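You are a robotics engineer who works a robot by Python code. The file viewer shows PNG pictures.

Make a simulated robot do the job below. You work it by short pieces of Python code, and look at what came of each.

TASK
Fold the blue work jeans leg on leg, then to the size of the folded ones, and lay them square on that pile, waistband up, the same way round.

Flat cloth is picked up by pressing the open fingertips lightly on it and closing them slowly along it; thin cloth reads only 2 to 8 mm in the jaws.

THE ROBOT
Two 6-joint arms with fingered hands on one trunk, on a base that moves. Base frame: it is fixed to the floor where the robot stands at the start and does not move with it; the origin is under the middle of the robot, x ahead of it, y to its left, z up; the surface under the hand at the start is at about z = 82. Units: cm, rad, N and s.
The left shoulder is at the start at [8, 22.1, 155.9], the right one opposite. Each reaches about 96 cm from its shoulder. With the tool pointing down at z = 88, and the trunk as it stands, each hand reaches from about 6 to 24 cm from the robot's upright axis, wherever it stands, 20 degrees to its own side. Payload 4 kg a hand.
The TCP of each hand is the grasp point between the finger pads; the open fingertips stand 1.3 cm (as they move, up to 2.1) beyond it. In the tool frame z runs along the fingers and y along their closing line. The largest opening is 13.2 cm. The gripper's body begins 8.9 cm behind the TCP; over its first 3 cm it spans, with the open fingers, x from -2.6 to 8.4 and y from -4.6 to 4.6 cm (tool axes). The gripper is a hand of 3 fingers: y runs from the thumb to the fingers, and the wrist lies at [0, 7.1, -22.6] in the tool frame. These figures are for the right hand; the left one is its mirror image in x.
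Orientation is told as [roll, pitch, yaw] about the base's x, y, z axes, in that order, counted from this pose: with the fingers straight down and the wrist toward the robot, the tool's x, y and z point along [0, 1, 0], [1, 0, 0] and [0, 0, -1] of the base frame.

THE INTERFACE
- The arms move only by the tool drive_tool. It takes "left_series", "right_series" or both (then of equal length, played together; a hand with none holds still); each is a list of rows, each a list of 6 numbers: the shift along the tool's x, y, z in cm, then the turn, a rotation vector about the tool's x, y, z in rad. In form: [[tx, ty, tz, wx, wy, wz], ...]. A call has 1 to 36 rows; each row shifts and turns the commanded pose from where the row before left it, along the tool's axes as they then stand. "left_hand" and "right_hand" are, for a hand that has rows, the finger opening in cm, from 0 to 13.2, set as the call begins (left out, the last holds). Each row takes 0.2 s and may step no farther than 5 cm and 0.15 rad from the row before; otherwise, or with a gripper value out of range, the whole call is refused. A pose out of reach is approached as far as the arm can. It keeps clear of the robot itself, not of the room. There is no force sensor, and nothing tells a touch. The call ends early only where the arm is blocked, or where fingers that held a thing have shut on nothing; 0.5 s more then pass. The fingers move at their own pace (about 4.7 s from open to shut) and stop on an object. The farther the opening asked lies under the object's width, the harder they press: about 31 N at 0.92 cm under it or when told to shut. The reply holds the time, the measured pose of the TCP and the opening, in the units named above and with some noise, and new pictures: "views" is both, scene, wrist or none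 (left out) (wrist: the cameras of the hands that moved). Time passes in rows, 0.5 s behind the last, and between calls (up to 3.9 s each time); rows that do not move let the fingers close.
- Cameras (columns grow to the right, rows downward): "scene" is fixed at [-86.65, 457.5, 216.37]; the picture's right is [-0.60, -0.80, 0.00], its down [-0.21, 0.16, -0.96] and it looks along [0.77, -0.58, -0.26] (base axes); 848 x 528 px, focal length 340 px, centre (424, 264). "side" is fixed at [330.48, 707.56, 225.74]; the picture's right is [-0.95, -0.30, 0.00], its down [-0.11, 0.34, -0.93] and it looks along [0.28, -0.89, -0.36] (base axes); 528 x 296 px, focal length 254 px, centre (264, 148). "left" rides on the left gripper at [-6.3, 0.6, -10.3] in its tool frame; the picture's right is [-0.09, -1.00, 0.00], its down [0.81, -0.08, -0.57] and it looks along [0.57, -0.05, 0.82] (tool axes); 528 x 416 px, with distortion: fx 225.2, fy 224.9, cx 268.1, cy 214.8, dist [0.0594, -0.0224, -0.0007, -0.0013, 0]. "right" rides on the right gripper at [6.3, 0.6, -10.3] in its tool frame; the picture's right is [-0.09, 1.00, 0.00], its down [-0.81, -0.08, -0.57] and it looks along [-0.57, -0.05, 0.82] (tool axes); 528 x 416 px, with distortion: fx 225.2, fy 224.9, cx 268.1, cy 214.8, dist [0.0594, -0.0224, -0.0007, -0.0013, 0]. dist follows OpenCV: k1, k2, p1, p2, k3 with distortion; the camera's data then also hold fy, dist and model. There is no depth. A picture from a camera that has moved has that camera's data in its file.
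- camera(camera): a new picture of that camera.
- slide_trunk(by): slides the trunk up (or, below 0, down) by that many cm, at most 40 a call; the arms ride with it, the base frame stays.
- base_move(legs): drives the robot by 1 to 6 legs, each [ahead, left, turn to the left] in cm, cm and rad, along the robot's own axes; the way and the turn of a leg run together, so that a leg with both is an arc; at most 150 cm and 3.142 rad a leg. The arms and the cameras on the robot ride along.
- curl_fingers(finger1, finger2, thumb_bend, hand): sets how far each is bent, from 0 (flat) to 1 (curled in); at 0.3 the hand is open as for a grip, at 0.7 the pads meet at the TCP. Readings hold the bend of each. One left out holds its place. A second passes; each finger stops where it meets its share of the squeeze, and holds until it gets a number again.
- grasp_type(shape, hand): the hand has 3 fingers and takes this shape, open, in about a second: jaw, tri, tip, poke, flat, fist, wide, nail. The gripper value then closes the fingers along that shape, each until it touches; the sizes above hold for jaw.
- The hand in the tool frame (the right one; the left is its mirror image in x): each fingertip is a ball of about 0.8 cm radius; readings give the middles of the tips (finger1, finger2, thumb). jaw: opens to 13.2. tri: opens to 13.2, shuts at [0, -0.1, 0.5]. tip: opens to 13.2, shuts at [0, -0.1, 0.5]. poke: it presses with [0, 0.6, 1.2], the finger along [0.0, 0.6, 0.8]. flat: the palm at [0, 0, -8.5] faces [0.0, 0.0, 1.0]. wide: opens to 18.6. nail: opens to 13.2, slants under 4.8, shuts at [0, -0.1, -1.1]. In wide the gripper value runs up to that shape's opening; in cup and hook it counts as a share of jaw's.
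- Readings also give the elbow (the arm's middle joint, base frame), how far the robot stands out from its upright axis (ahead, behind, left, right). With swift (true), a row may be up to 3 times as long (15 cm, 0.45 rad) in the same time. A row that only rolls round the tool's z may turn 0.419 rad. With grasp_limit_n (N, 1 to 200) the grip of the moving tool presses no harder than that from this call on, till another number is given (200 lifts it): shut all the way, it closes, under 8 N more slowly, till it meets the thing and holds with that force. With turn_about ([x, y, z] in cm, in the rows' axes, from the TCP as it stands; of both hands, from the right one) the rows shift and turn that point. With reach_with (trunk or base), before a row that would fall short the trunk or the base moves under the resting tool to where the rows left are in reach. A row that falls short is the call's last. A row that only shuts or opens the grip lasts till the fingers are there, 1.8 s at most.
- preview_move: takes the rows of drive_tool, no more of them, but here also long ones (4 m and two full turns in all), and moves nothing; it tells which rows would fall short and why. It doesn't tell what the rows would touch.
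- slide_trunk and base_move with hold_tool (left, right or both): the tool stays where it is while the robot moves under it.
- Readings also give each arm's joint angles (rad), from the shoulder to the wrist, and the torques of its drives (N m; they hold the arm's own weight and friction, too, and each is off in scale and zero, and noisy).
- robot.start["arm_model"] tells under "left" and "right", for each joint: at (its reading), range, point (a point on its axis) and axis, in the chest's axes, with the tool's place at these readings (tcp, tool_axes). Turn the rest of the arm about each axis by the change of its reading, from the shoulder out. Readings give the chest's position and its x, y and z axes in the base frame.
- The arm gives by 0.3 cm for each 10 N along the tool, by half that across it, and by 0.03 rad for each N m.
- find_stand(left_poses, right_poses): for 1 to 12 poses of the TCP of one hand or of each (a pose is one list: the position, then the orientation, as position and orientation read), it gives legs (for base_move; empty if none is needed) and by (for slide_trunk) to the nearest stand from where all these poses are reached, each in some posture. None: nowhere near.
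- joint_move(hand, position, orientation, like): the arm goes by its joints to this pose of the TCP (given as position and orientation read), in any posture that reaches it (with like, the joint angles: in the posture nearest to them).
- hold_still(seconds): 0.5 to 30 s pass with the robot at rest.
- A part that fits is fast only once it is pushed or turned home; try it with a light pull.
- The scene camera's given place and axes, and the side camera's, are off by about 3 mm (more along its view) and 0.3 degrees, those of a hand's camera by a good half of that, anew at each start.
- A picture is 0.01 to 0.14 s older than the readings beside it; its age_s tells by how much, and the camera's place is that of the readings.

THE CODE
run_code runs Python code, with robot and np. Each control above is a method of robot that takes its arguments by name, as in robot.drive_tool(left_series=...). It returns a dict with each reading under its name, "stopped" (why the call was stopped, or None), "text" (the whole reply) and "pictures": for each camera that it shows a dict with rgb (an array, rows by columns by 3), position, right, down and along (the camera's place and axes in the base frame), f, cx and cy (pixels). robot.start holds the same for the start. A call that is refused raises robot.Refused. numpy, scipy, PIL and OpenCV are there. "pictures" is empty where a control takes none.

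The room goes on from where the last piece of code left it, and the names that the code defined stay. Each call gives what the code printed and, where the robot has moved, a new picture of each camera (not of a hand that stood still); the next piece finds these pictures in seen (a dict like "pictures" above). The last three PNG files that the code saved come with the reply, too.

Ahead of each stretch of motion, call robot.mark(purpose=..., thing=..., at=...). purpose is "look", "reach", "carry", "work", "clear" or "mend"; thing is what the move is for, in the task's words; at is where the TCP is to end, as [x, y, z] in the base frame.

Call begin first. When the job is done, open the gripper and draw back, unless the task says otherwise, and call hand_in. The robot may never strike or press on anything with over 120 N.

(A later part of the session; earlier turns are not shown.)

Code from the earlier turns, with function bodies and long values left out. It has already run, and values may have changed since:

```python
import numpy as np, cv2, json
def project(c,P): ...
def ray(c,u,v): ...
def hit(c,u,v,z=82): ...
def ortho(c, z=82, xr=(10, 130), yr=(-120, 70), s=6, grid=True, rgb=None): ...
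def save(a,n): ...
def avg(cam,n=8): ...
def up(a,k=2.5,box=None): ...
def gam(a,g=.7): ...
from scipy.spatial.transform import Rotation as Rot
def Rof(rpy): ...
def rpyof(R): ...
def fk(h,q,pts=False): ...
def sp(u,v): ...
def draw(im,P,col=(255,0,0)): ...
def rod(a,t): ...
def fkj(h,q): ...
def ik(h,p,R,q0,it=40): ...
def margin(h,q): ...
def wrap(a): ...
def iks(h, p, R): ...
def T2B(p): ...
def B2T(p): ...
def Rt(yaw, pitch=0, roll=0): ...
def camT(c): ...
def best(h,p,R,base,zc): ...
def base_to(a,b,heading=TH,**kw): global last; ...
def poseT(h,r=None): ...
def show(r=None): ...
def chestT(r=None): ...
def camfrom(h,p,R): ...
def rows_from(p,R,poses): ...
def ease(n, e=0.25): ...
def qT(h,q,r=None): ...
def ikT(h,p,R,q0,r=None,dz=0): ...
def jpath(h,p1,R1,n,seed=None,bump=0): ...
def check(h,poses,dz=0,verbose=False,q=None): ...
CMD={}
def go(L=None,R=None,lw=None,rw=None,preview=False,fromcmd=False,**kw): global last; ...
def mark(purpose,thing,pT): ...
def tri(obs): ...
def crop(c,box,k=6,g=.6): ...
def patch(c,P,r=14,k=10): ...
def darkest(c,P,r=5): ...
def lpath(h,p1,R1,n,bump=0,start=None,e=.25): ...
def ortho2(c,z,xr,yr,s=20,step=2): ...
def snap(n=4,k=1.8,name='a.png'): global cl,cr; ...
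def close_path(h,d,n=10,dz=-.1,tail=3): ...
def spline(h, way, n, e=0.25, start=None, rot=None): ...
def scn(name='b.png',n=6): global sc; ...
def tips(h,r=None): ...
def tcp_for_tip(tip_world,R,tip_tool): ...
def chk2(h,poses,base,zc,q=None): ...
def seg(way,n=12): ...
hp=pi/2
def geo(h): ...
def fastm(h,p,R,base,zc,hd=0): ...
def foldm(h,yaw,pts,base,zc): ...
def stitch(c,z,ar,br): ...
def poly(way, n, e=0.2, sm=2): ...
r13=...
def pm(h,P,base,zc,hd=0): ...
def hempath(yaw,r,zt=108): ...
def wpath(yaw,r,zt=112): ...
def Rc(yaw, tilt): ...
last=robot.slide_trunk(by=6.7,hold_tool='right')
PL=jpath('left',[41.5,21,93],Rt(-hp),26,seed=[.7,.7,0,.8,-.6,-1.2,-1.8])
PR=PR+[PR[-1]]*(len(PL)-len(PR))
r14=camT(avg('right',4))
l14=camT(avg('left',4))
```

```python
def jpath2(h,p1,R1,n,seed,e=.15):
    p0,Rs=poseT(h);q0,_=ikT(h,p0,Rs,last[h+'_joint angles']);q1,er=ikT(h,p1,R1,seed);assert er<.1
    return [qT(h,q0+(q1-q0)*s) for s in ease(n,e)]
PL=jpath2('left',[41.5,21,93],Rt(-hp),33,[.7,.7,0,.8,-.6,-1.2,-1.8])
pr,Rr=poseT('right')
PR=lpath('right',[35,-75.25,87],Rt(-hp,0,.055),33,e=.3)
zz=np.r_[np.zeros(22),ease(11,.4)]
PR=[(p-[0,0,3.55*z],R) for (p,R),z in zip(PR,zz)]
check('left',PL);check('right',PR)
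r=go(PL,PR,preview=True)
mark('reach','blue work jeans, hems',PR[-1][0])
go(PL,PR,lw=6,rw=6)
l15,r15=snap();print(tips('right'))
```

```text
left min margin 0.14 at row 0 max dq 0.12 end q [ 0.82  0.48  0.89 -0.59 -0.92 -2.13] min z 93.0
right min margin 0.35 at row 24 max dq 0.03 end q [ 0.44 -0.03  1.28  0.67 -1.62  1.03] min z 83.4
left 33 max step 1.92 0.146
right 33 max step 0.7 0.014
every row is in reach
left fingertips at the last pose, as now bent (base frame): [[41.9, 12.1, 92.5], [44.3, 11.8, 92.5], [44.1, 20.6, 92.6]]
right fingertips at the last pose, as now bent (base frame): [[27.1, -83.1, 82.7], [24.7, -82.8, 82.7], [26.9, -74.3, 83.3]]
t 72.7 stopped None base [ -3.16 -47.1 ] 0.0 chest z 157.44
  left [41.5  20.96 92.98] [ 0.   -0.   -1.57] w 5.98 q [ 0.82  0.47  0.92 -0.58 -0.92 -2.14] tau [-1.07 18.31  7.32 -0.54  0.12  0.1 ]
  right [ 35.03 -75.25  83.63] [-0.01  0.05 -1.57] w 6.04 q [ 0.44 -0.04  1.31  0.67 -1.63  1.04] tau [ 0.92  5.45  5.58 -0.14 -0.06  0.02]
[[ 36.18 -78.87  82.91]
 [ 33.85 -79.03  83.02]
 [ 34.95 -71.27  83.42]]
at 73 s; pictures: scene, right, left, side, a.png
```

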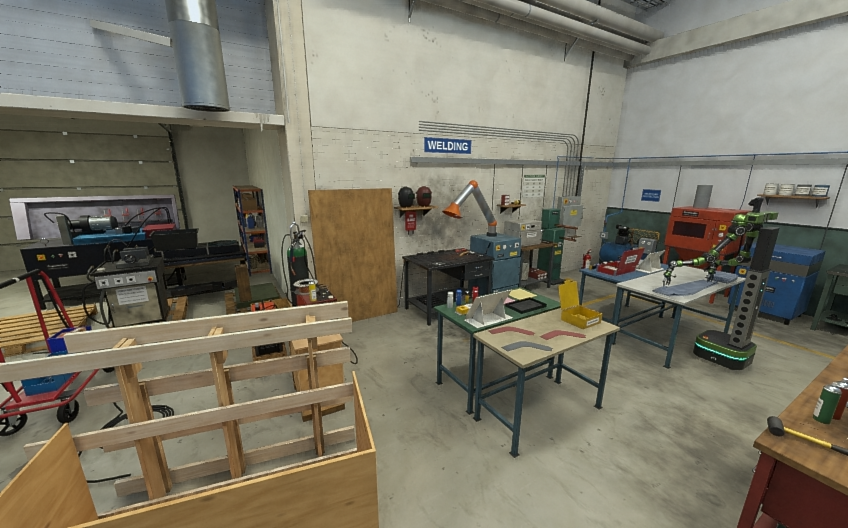

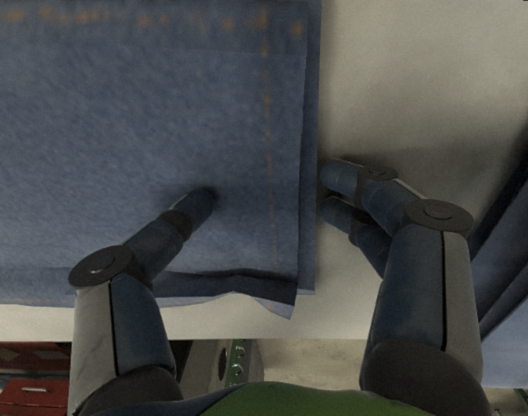

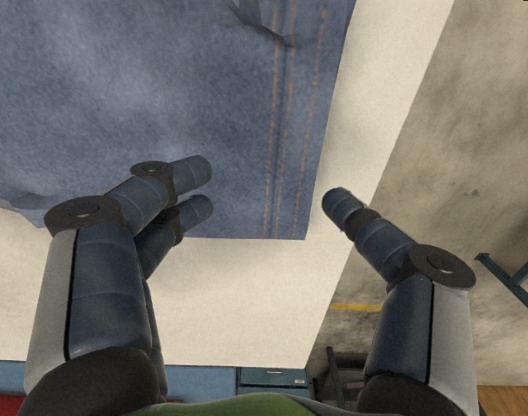

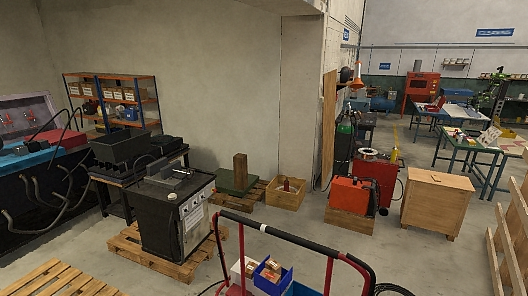

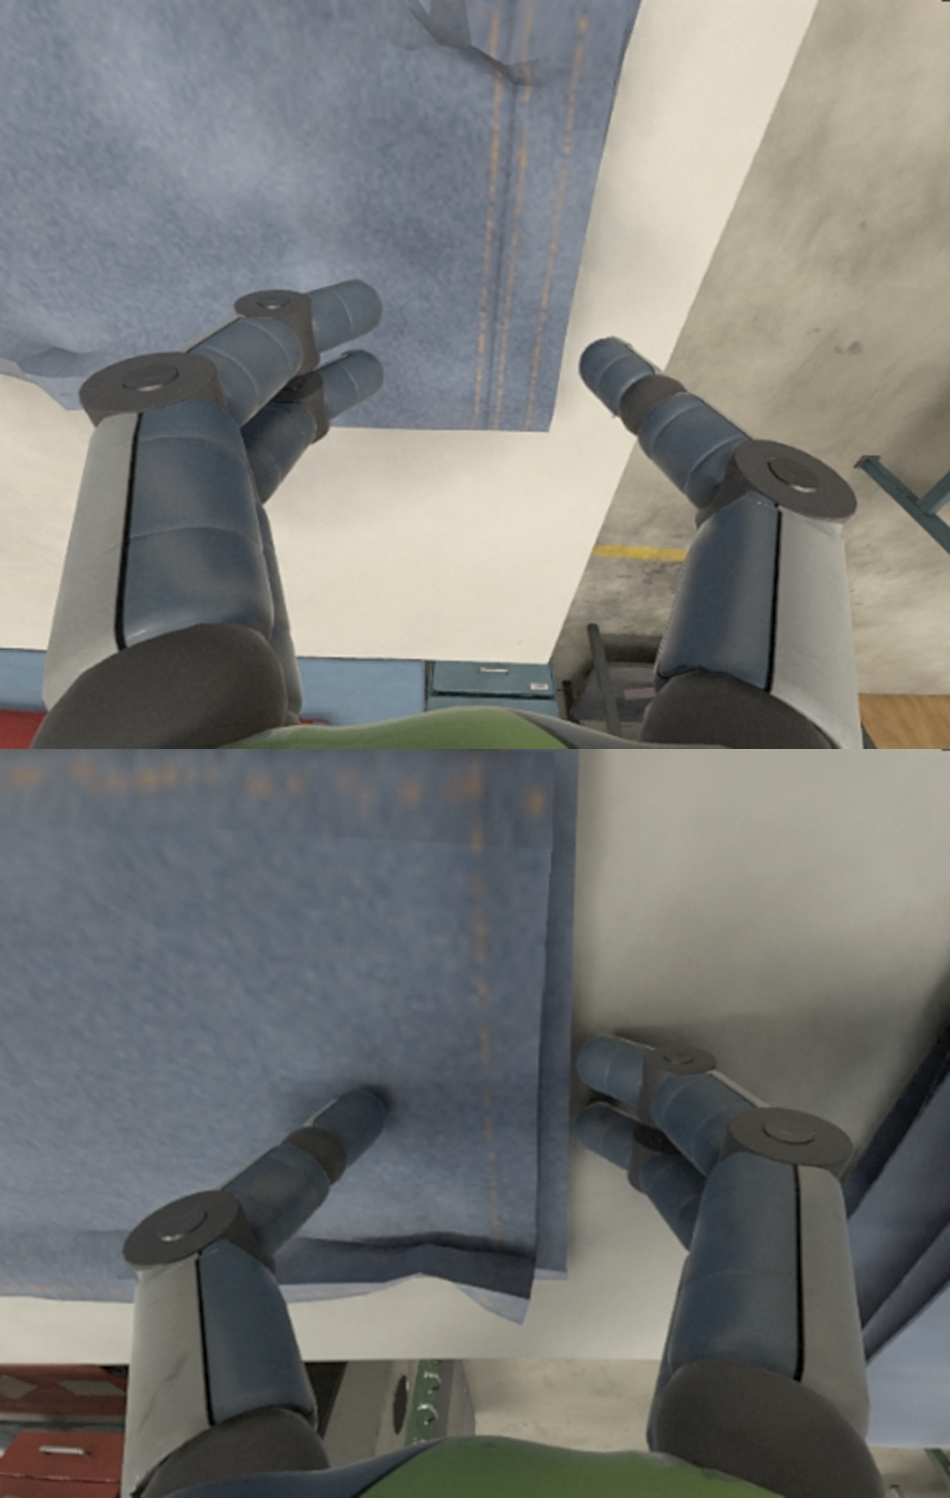

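```python
go(None,close_path('right',[0,2.2,0],9,dz=0,tail=4),rw=0,fromcmd=True,grasp_limit_n=18)
print(last['right_fingertips'])
r16=camT(avg('right',4));save(gam(up(r16['rgb'],2)),'b.png')
pr,_=CMD['right']
PR=spline('right',[(pr,(-hp,0,.055)),([35,-70,88.5],(-hp,0,.05)),([35,-64,95],(-hp,0,.03))],8)
mark('work','blue work jeans, fold the hems in',[35,-19,86.5])
go(None,PR,fromcmd=True)
r17=camT(avg('right',4));save(gam(up(r17['rgb'],2)),'a.png');scn('c.png')
```

```text
t 75.9 stopped None base [ -3.16 -47.11] 0.0 chest z 157.44
  left [41.57 20.94 93.  ] [ 0.   -0.   -1.57] w 5.98 q [ 0.82  0.47  0.92 -0.58 -0.92 -2.14] tau [-0.5  18.05  7.84 -0.63  0.26  0.04]
  right [ 35.04 -73.1   83.62] [ 0.    0.06 -1.57] w 1.45 q [ 0.38 -0.07  1.33  0.69 -1.59  1.08] tau [ 0.2   5.61  5.3   0.19  0.   -0.02]
[[1.25, 0.43, 0.5], [-1.17, 0.17, 0.36], [-0.01, -2.45, 0.24]]
t 79.4 stopped None base [ -3.16 -47.1 ] 0.0 chest z 157.44
  left [41.58 20.94 92.99] [ 0.   -0.   -1.57] w 5.98 q [ 0.82  0.47  0.92 -0.58 -0.92 -2.14] tau [-0.65 18.99  7.69 -0.51  0.29 -0.04]
  right [ 35.01 -64.1   95.04] [ 0.    0.03 -1.57] w 0.92 q [ 0.08 -0.21  1.82  0.73 -1.66  1.53] tau [ 0.85  5.66  7.88  0.69 -0.05 -0.06]
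at 79 s; pictures: scene, right, side, b.png, a.png, c.png
```

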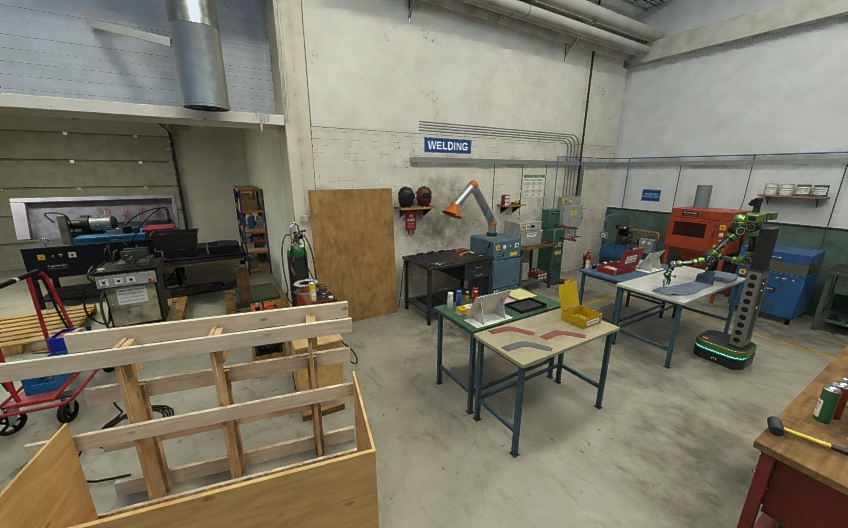

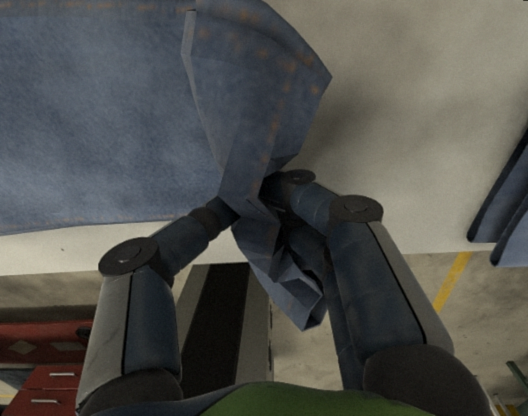

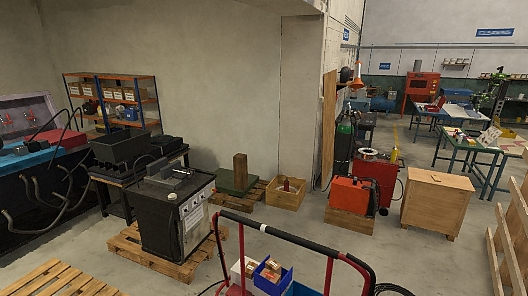

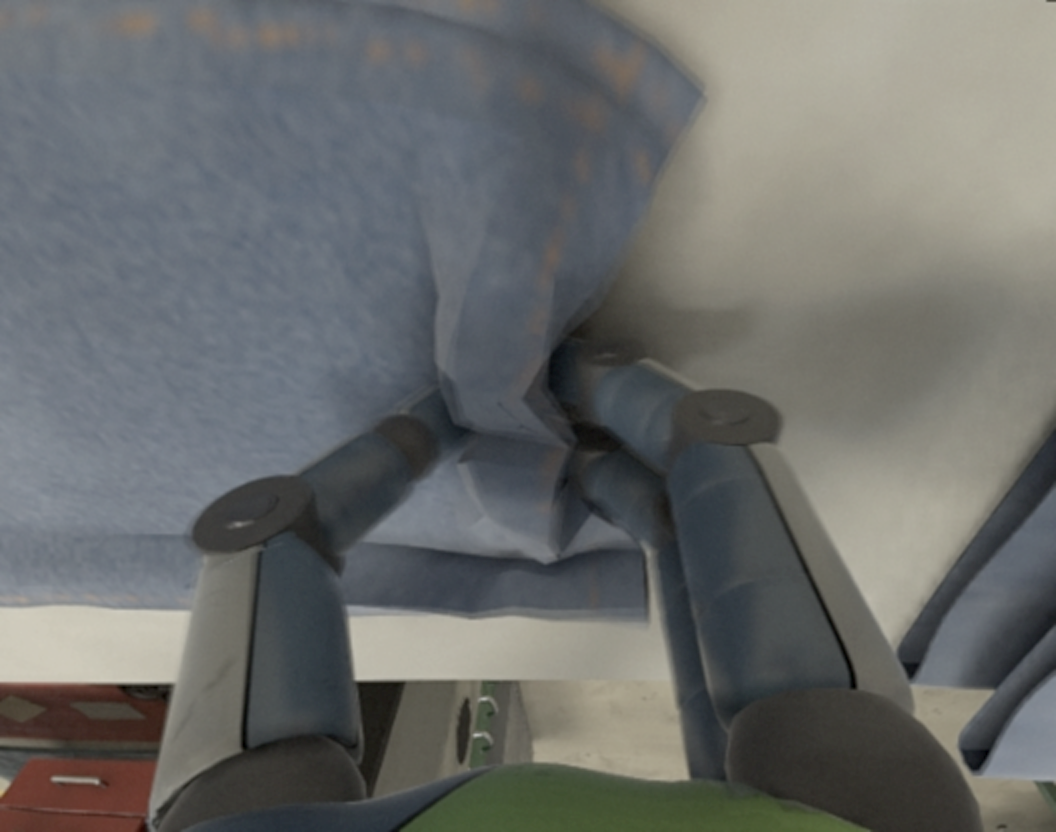

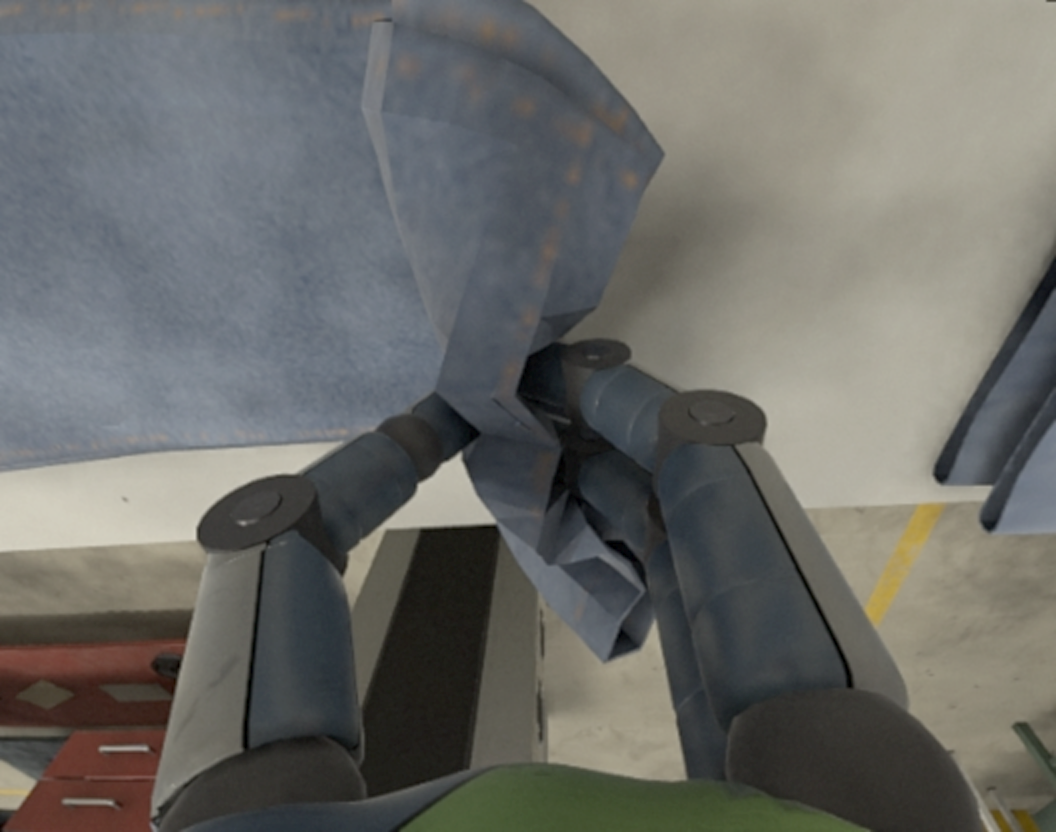

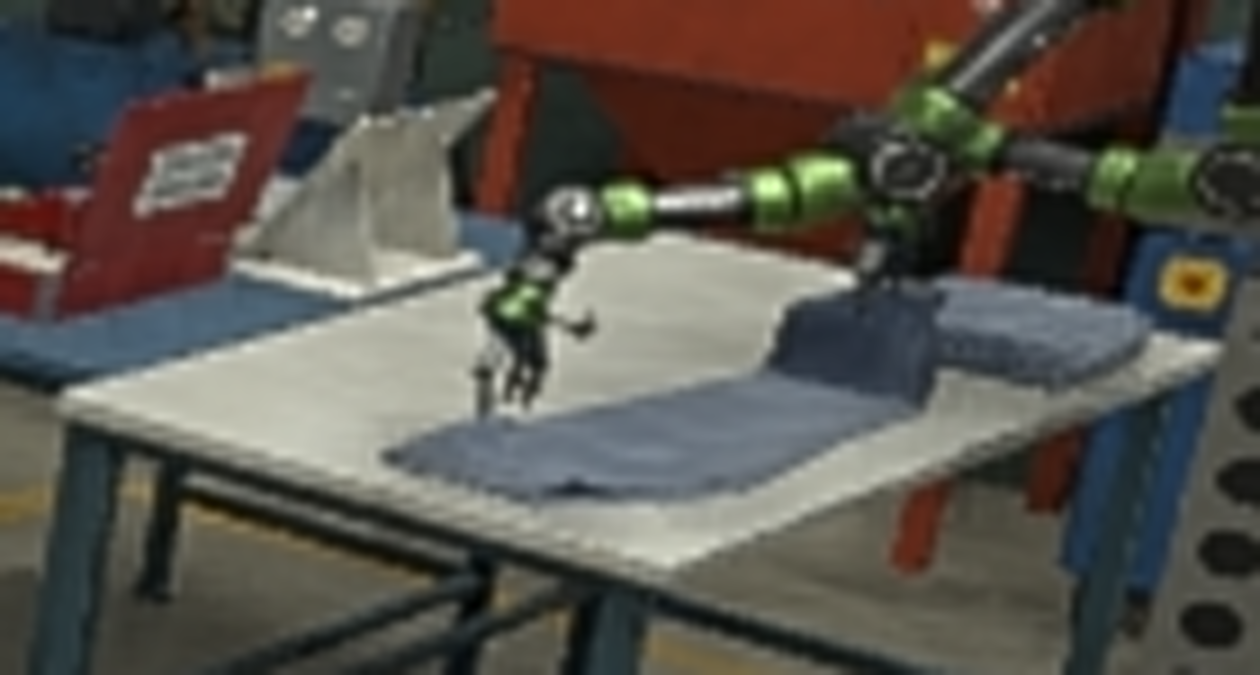

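```python
show();print(last['right_fingertips'],CMD['right'][0])
pr,_=CMD['right']
PR=spline('right',[(pr,(-hp,0,.03)),([35,-55,103],(-hp,0,0)),([35,-45.5,108.3],(-hp,0,0)),([35,-37,103],(-hp,0,-.05)),([35,-30,96.5],(-hp,0,-.12)),([35,-24.5,91],(-hp,0,-.2))],24)
check('right',PR)
r=go(None,PR,fromcmd=True,preview=True)
if 'every row' in r['text']:
    go(None,PR,fromcmd=True)
    r18=camT(avg('right',4));save(gam(up(r18['rgb'],2)),'a.png');scn('c.png')
    save(ortho2(r18,83.5,(18,56),(-60,0),18),'b.png');print(tips('right'))
```

```text
t 79.4 stopped None base [ -3.16 -47.1 ] 0.0 chest z 157.44
  left [41.58 20.94 92.99] [ 0.   -0.   -1.57] w 5.98 q [ 0.82  0.47  0.92 -0.58 -0.92 -2.14] tau [-0.65 18.99  7.69 -0.51  0.29 -0.04]
  right [ 35.01 -64.1   95.04] [ 0.    0.03 -1.57] w 0.92 q [ 0.08 -0.21  1.82  0.73 -1.66  1.53] tau [ 0.85  5.66  7.88  0.69 -0.05 -0.06]
[[1.17, -0.07, 0.23], [-1.12, -0.32, 0.32], [-0.03, -2.07, 0.17]] [ 35. -64.  95.]
right min margin 0.36 at row 0 max dq 0.1 end q [-0.95  0.44  0.93  0.35 -0.98  2.38] min z 91.0
right 24 max step 3.13 0.019
every row is in reach
right fingertips at the last pose, as now bent (base frame): [[33.2, -28.4, 90.8], [30.9, -27.9, 90.7], [32.3, -26.4, 90.5]]
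t 84.8 stopped None base [ -3.16 -47.1 ] 0.0 chest z 157.44
  left [41.59 20.95 92.98] [ 0.   -0.   -1.57] w 5.98 q [ 0.82  0.46  0.93 -0.58 -0.93 -2.14] tau [-0.44 17.81  6.94 -0.59  0.27 -0.06]
  right [ 35.01 -24.6   91.02] [-0.   -0.2  -1.57] w 0.9 q [-0.95  0.42  0.96  0.34 -0.99  2.38] tau [-0.25 18.49  7.48  0.34  0.54  0.04]
[[ 36.18 -24.58  90.78]
 [ 33.89 -24.35  90.65]
 [ 34.98 -22.61  90.45]]
at 85 s; pictures: scene, right, side, a.png, c.png, b.png
```

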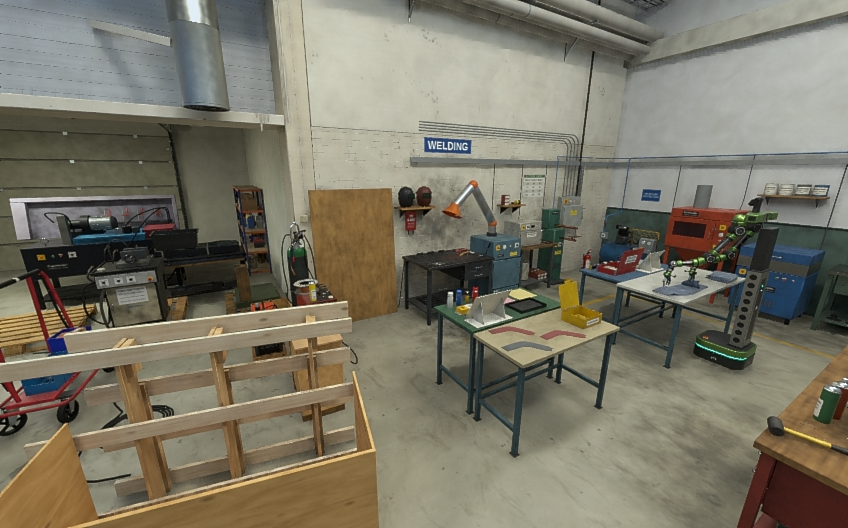

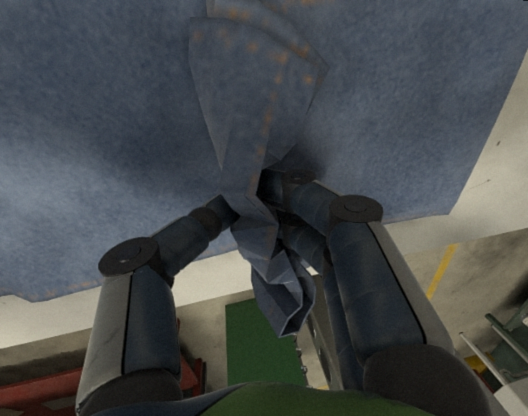

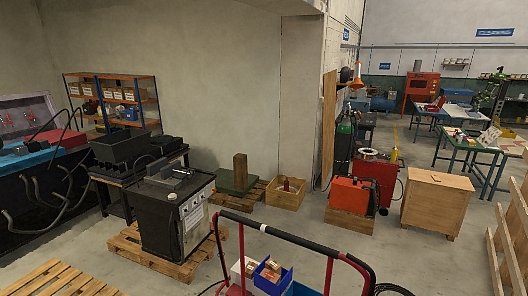

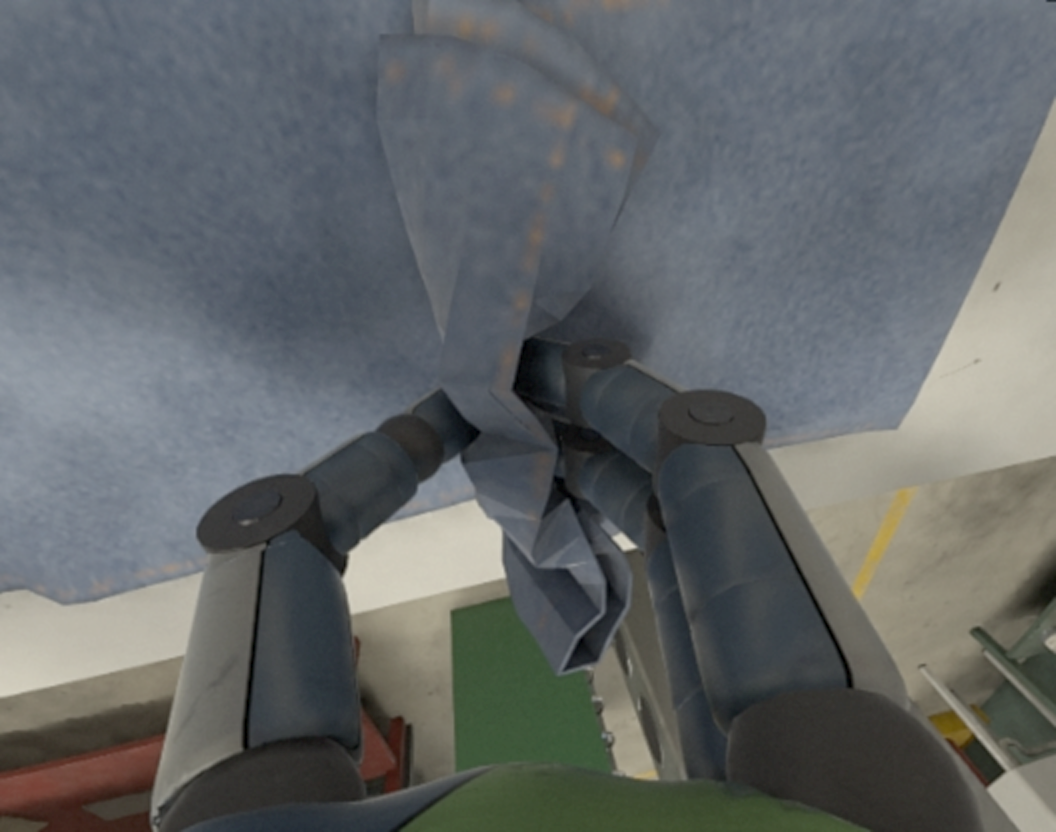

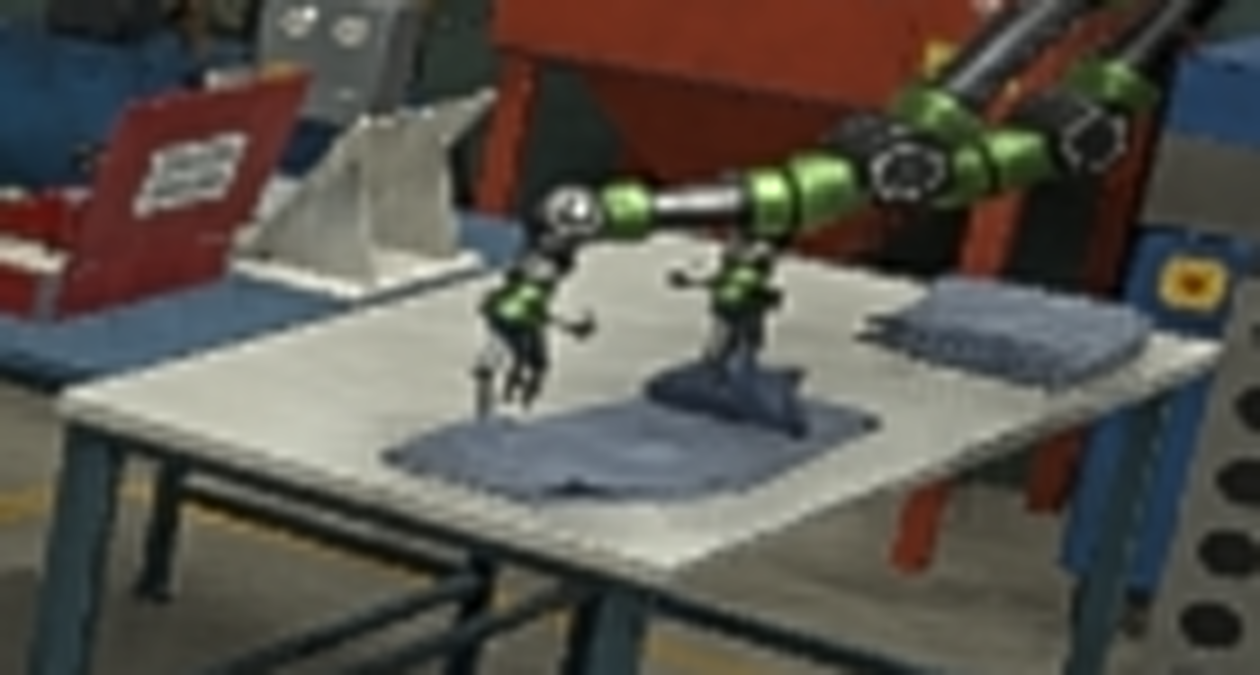

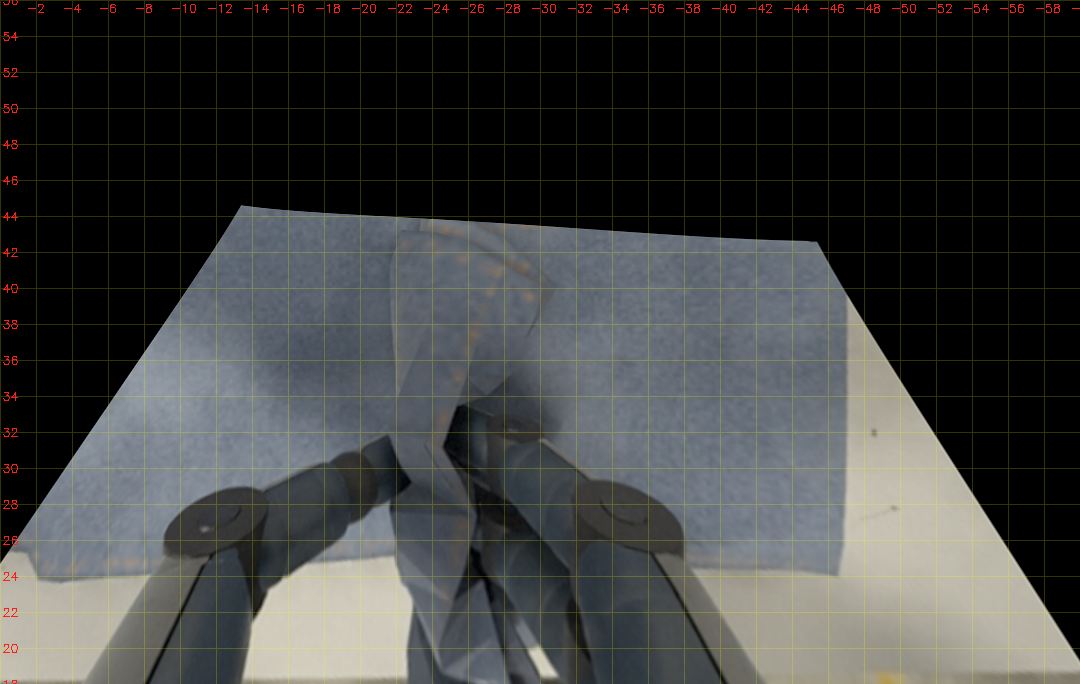

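```python
pr,_=CMD['right']
PR=spline('right',[(pr,(-hp,0,-.2)),([35,-21.8,88.2],(-hp,0,-.3)),([35,-19.8,86.3],(-hp,0,-.36))],7,e=.35)
check('right',PR)
go(None,PR,fromcmd=True)
mark('clear','blue work jeans, let go of the hems',[35,-13,92])
go(None,[PR[-1]]*4,rw=5,fromcmd=True)
r19=camT(avg('right',4));save(gam(up(r19['rgb'],2)),'a.png');scn('c.png')
save(ortho2(r19,84,(18,56),(-60,0),18),'b.png');print(tips('right'))
```

```text
right min margin -9 at row 3 max dq 0.48 end q [-1.03  0.89  0.    0.26 -0.6   2.42] min z 86.3
t 86.5 stopped None base [ -3.16 -47.11] 0.0 chest z 157.44
  left [41.59 20.93 92.97] [ 0.   -0.   -1.57] w 5.98 q [ 0.82  0.46  0.93 -0.58 -0.93 -2.14] tau [-0.22 17.89  6.72 -0.45  0.37 -0.01]
  right [ 35.04 -21.9   88.21] [ 0.   -0.3  -1.57] w 0.92 q [-1.    0.73  0.32  0.32 -0.73  2.37] tau [ 0.3  22.09  6.18  0.27  0.4  -0.04]
t 88.4 stopped None base [ -3.16 -47.1 ] 0.0 chest z 157.44
  left [41.58 20.96 92.97] [ 0.   -0.   -1.57] w 5.98 q [ 0.82  0.46  0.93 -0.58 -0.93 -2.14] tau [-0.88 18.09  7.15 -0.47  0.18  0.06]
  right [ 35.05 -21.86  88.22] [ 0.   -0.3  -1.57] w 5.0 q [-1.    0.73  0.32  0.32 -0.74  2.37] tau [ 0.6  20.99  6.04  0.07  0.26 -0.05]
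[[ 36.28 -25.17  88.73]
 [ 33.9  -25.15  88.7 ]
 [ 35.06 -18.76  86.85]]
at 90 s; pictures: scene, right, side, a.png, c.png, b.png
```

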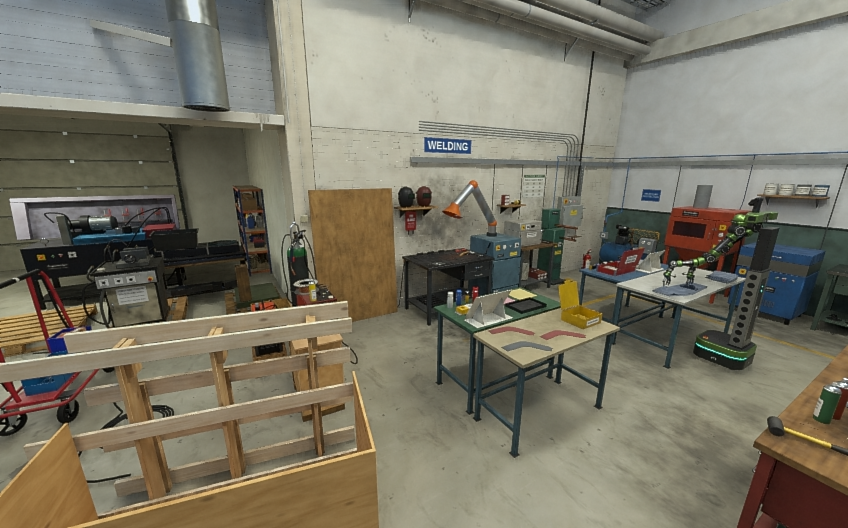

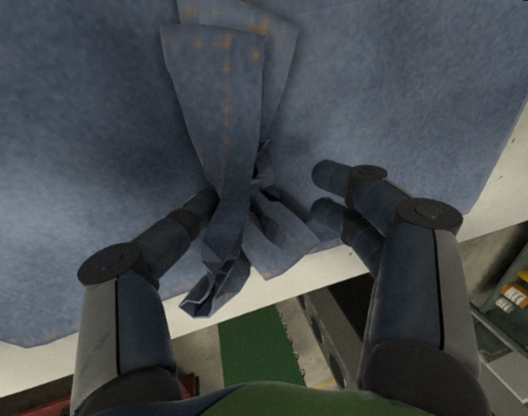

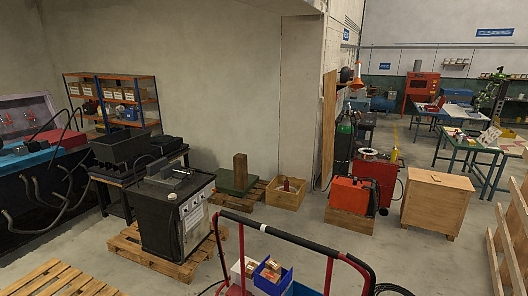

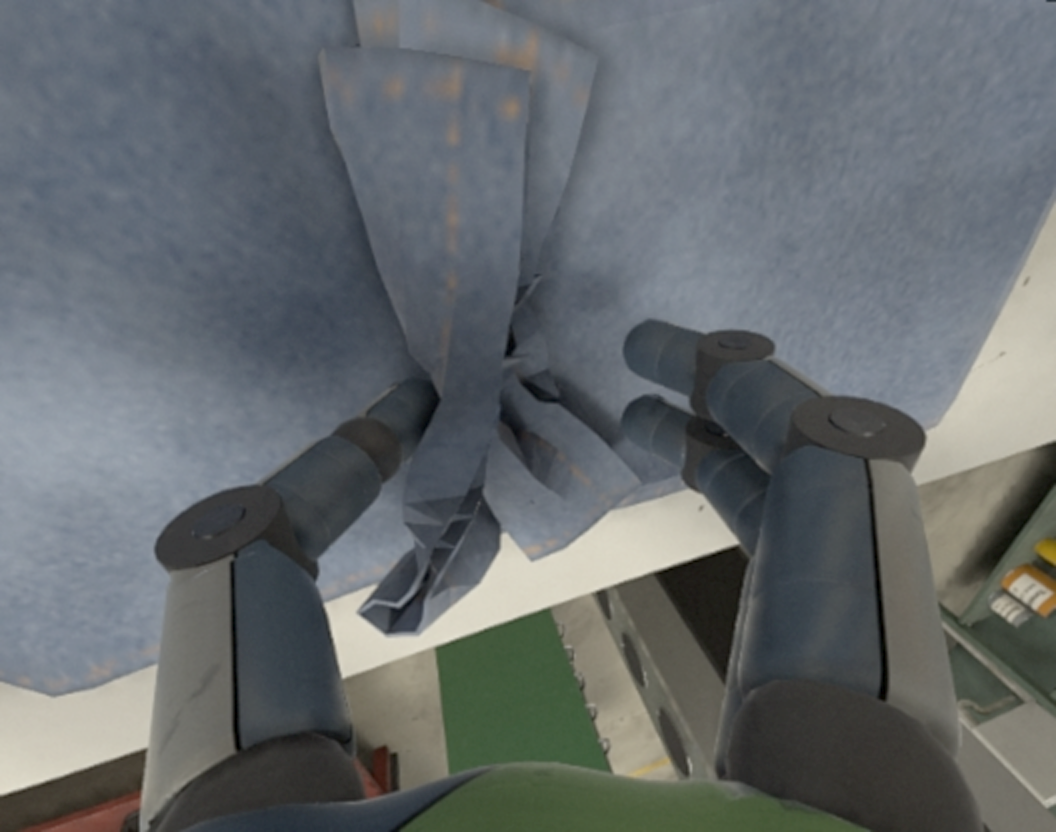

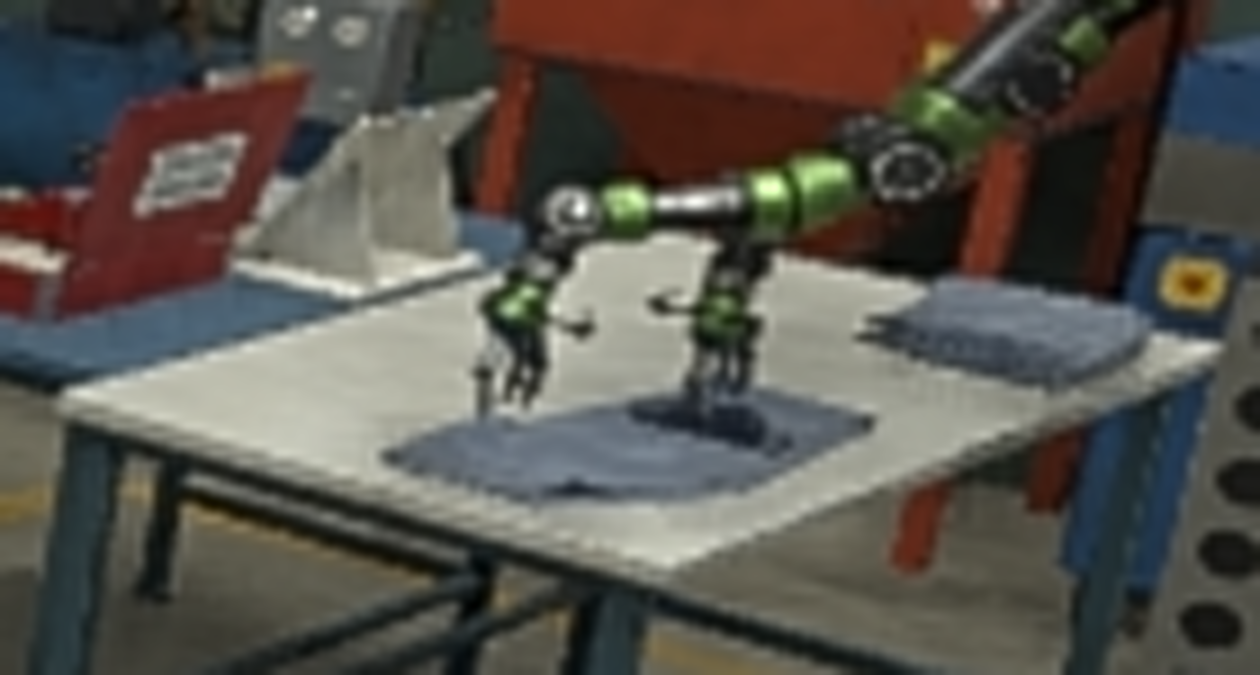

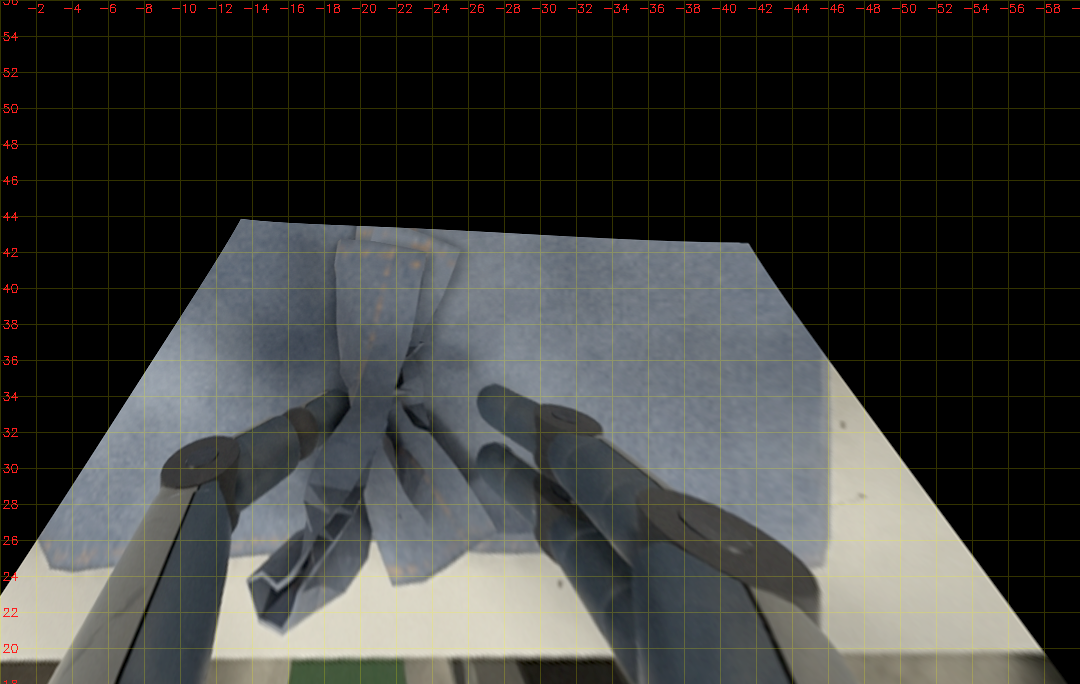

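```python
def run(L=None,R=None,fromcmd=False,**kw):
    r=go(L,R,preview=True,fromcmd=fromcmd)
    if 'every row is in reach' not in r['text']: print('NOT RUN');return False
    go(L,R,fromcmd=fromcmd,**kw);return True
mark('mend','blue work jeans, stroke the hems flat',[35,-8,87])
last=robot.slide_trunk(by=-13,hold_tool='both');show()
pr,Rr=poseT('right')
FT=[0,4.85,.47]
def wp(tip,rot,ft=FT): return (tcp_for_tip(tip,Rt(*rot),ft),rot)
PR=poly([(pr,(-hp,0,-.3)),wp([35,-28.5,86.2],(-hp,0,-.02)),wp([35,-27,84.75],(-hp,0,.15)),wp([35,-22.5,84.7],(-hp,0,.25)),wp([35,-18,84.7],(-hp,0,.3)),wp([35,-14,84.9],(-hp,0,.3)),wp([35,-13,90],(-hp,0,.3))],22)
check('right',PR)
if run(None,PR,rw=8):
    r20=camT(avg('right',4));save(gam(up(r20['rgb'],2)),'a.png');scn('c.png')
    save(ortho2(r20,84,(18,56),(-50,10),18),'b.png');print(tips('right'))
```

```text
t 92.6 stopped None base [ -3.16 -47.1 ] 0.0 chest z 144.5
  left [41.57 20.92 93.03] [ 0.   -0.   -1.57] w 5.98 q [ 0.82  0.43  1.37 -0.47 -1.28 -2.37] tau [-0.54 17.63  7.64 -0.5   0.47  0.  ]
  right [ 34.99 -21.97  88.3 ] [ 0.   -0.3  -1.57] w 5.0 q [-1.    0.5   1.14  0.22 -1.3   2.55] tau [ 0.83 19.37  7.34  0.12  0.3  -0.07]
right min margin 0.47 at row 0 max dq 0.07 end q [-1.    0.51  1.1   0.68 -0.82  2.3 ] min z 85.9
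right 22 max step 1.57 0.081
every row is in reach
right fingertips at the last pose, as now bent (base frame): [[34.7, -15.4, 90.4], [32.3, -15.1, 90.4], [34.2, -8.9, 92.5]]
t 97.9 stopped None base [ -3.16 -47.1 ] 0.0 chest z 144.5
  left [41.56 20.92 92.99] [ 0.   -0.   -1.57] w 5.98 q [ 0.82  0.43  1.37 -0.47 -1.28 -2.37] tau [-0.73 17.76  7.87 -0.5   0.32 -0.08]
  right [35.01 -8.44 91.84] [ 0.    0.3  -1.57] w 7.97 q [-1.01  0.51  1.11  0.67 -0.82  2.31] tau [ 0.02 19.99  8.23  0.32  0.49  0.02]
[[ 36.2  -12.94  89.94]
 [ 33.75 -12.91  89.97]
 [ 35.04  -3.61  92.96]]
at 98 s; pictures: scene, right, side, a.png, c.png, b.png
```

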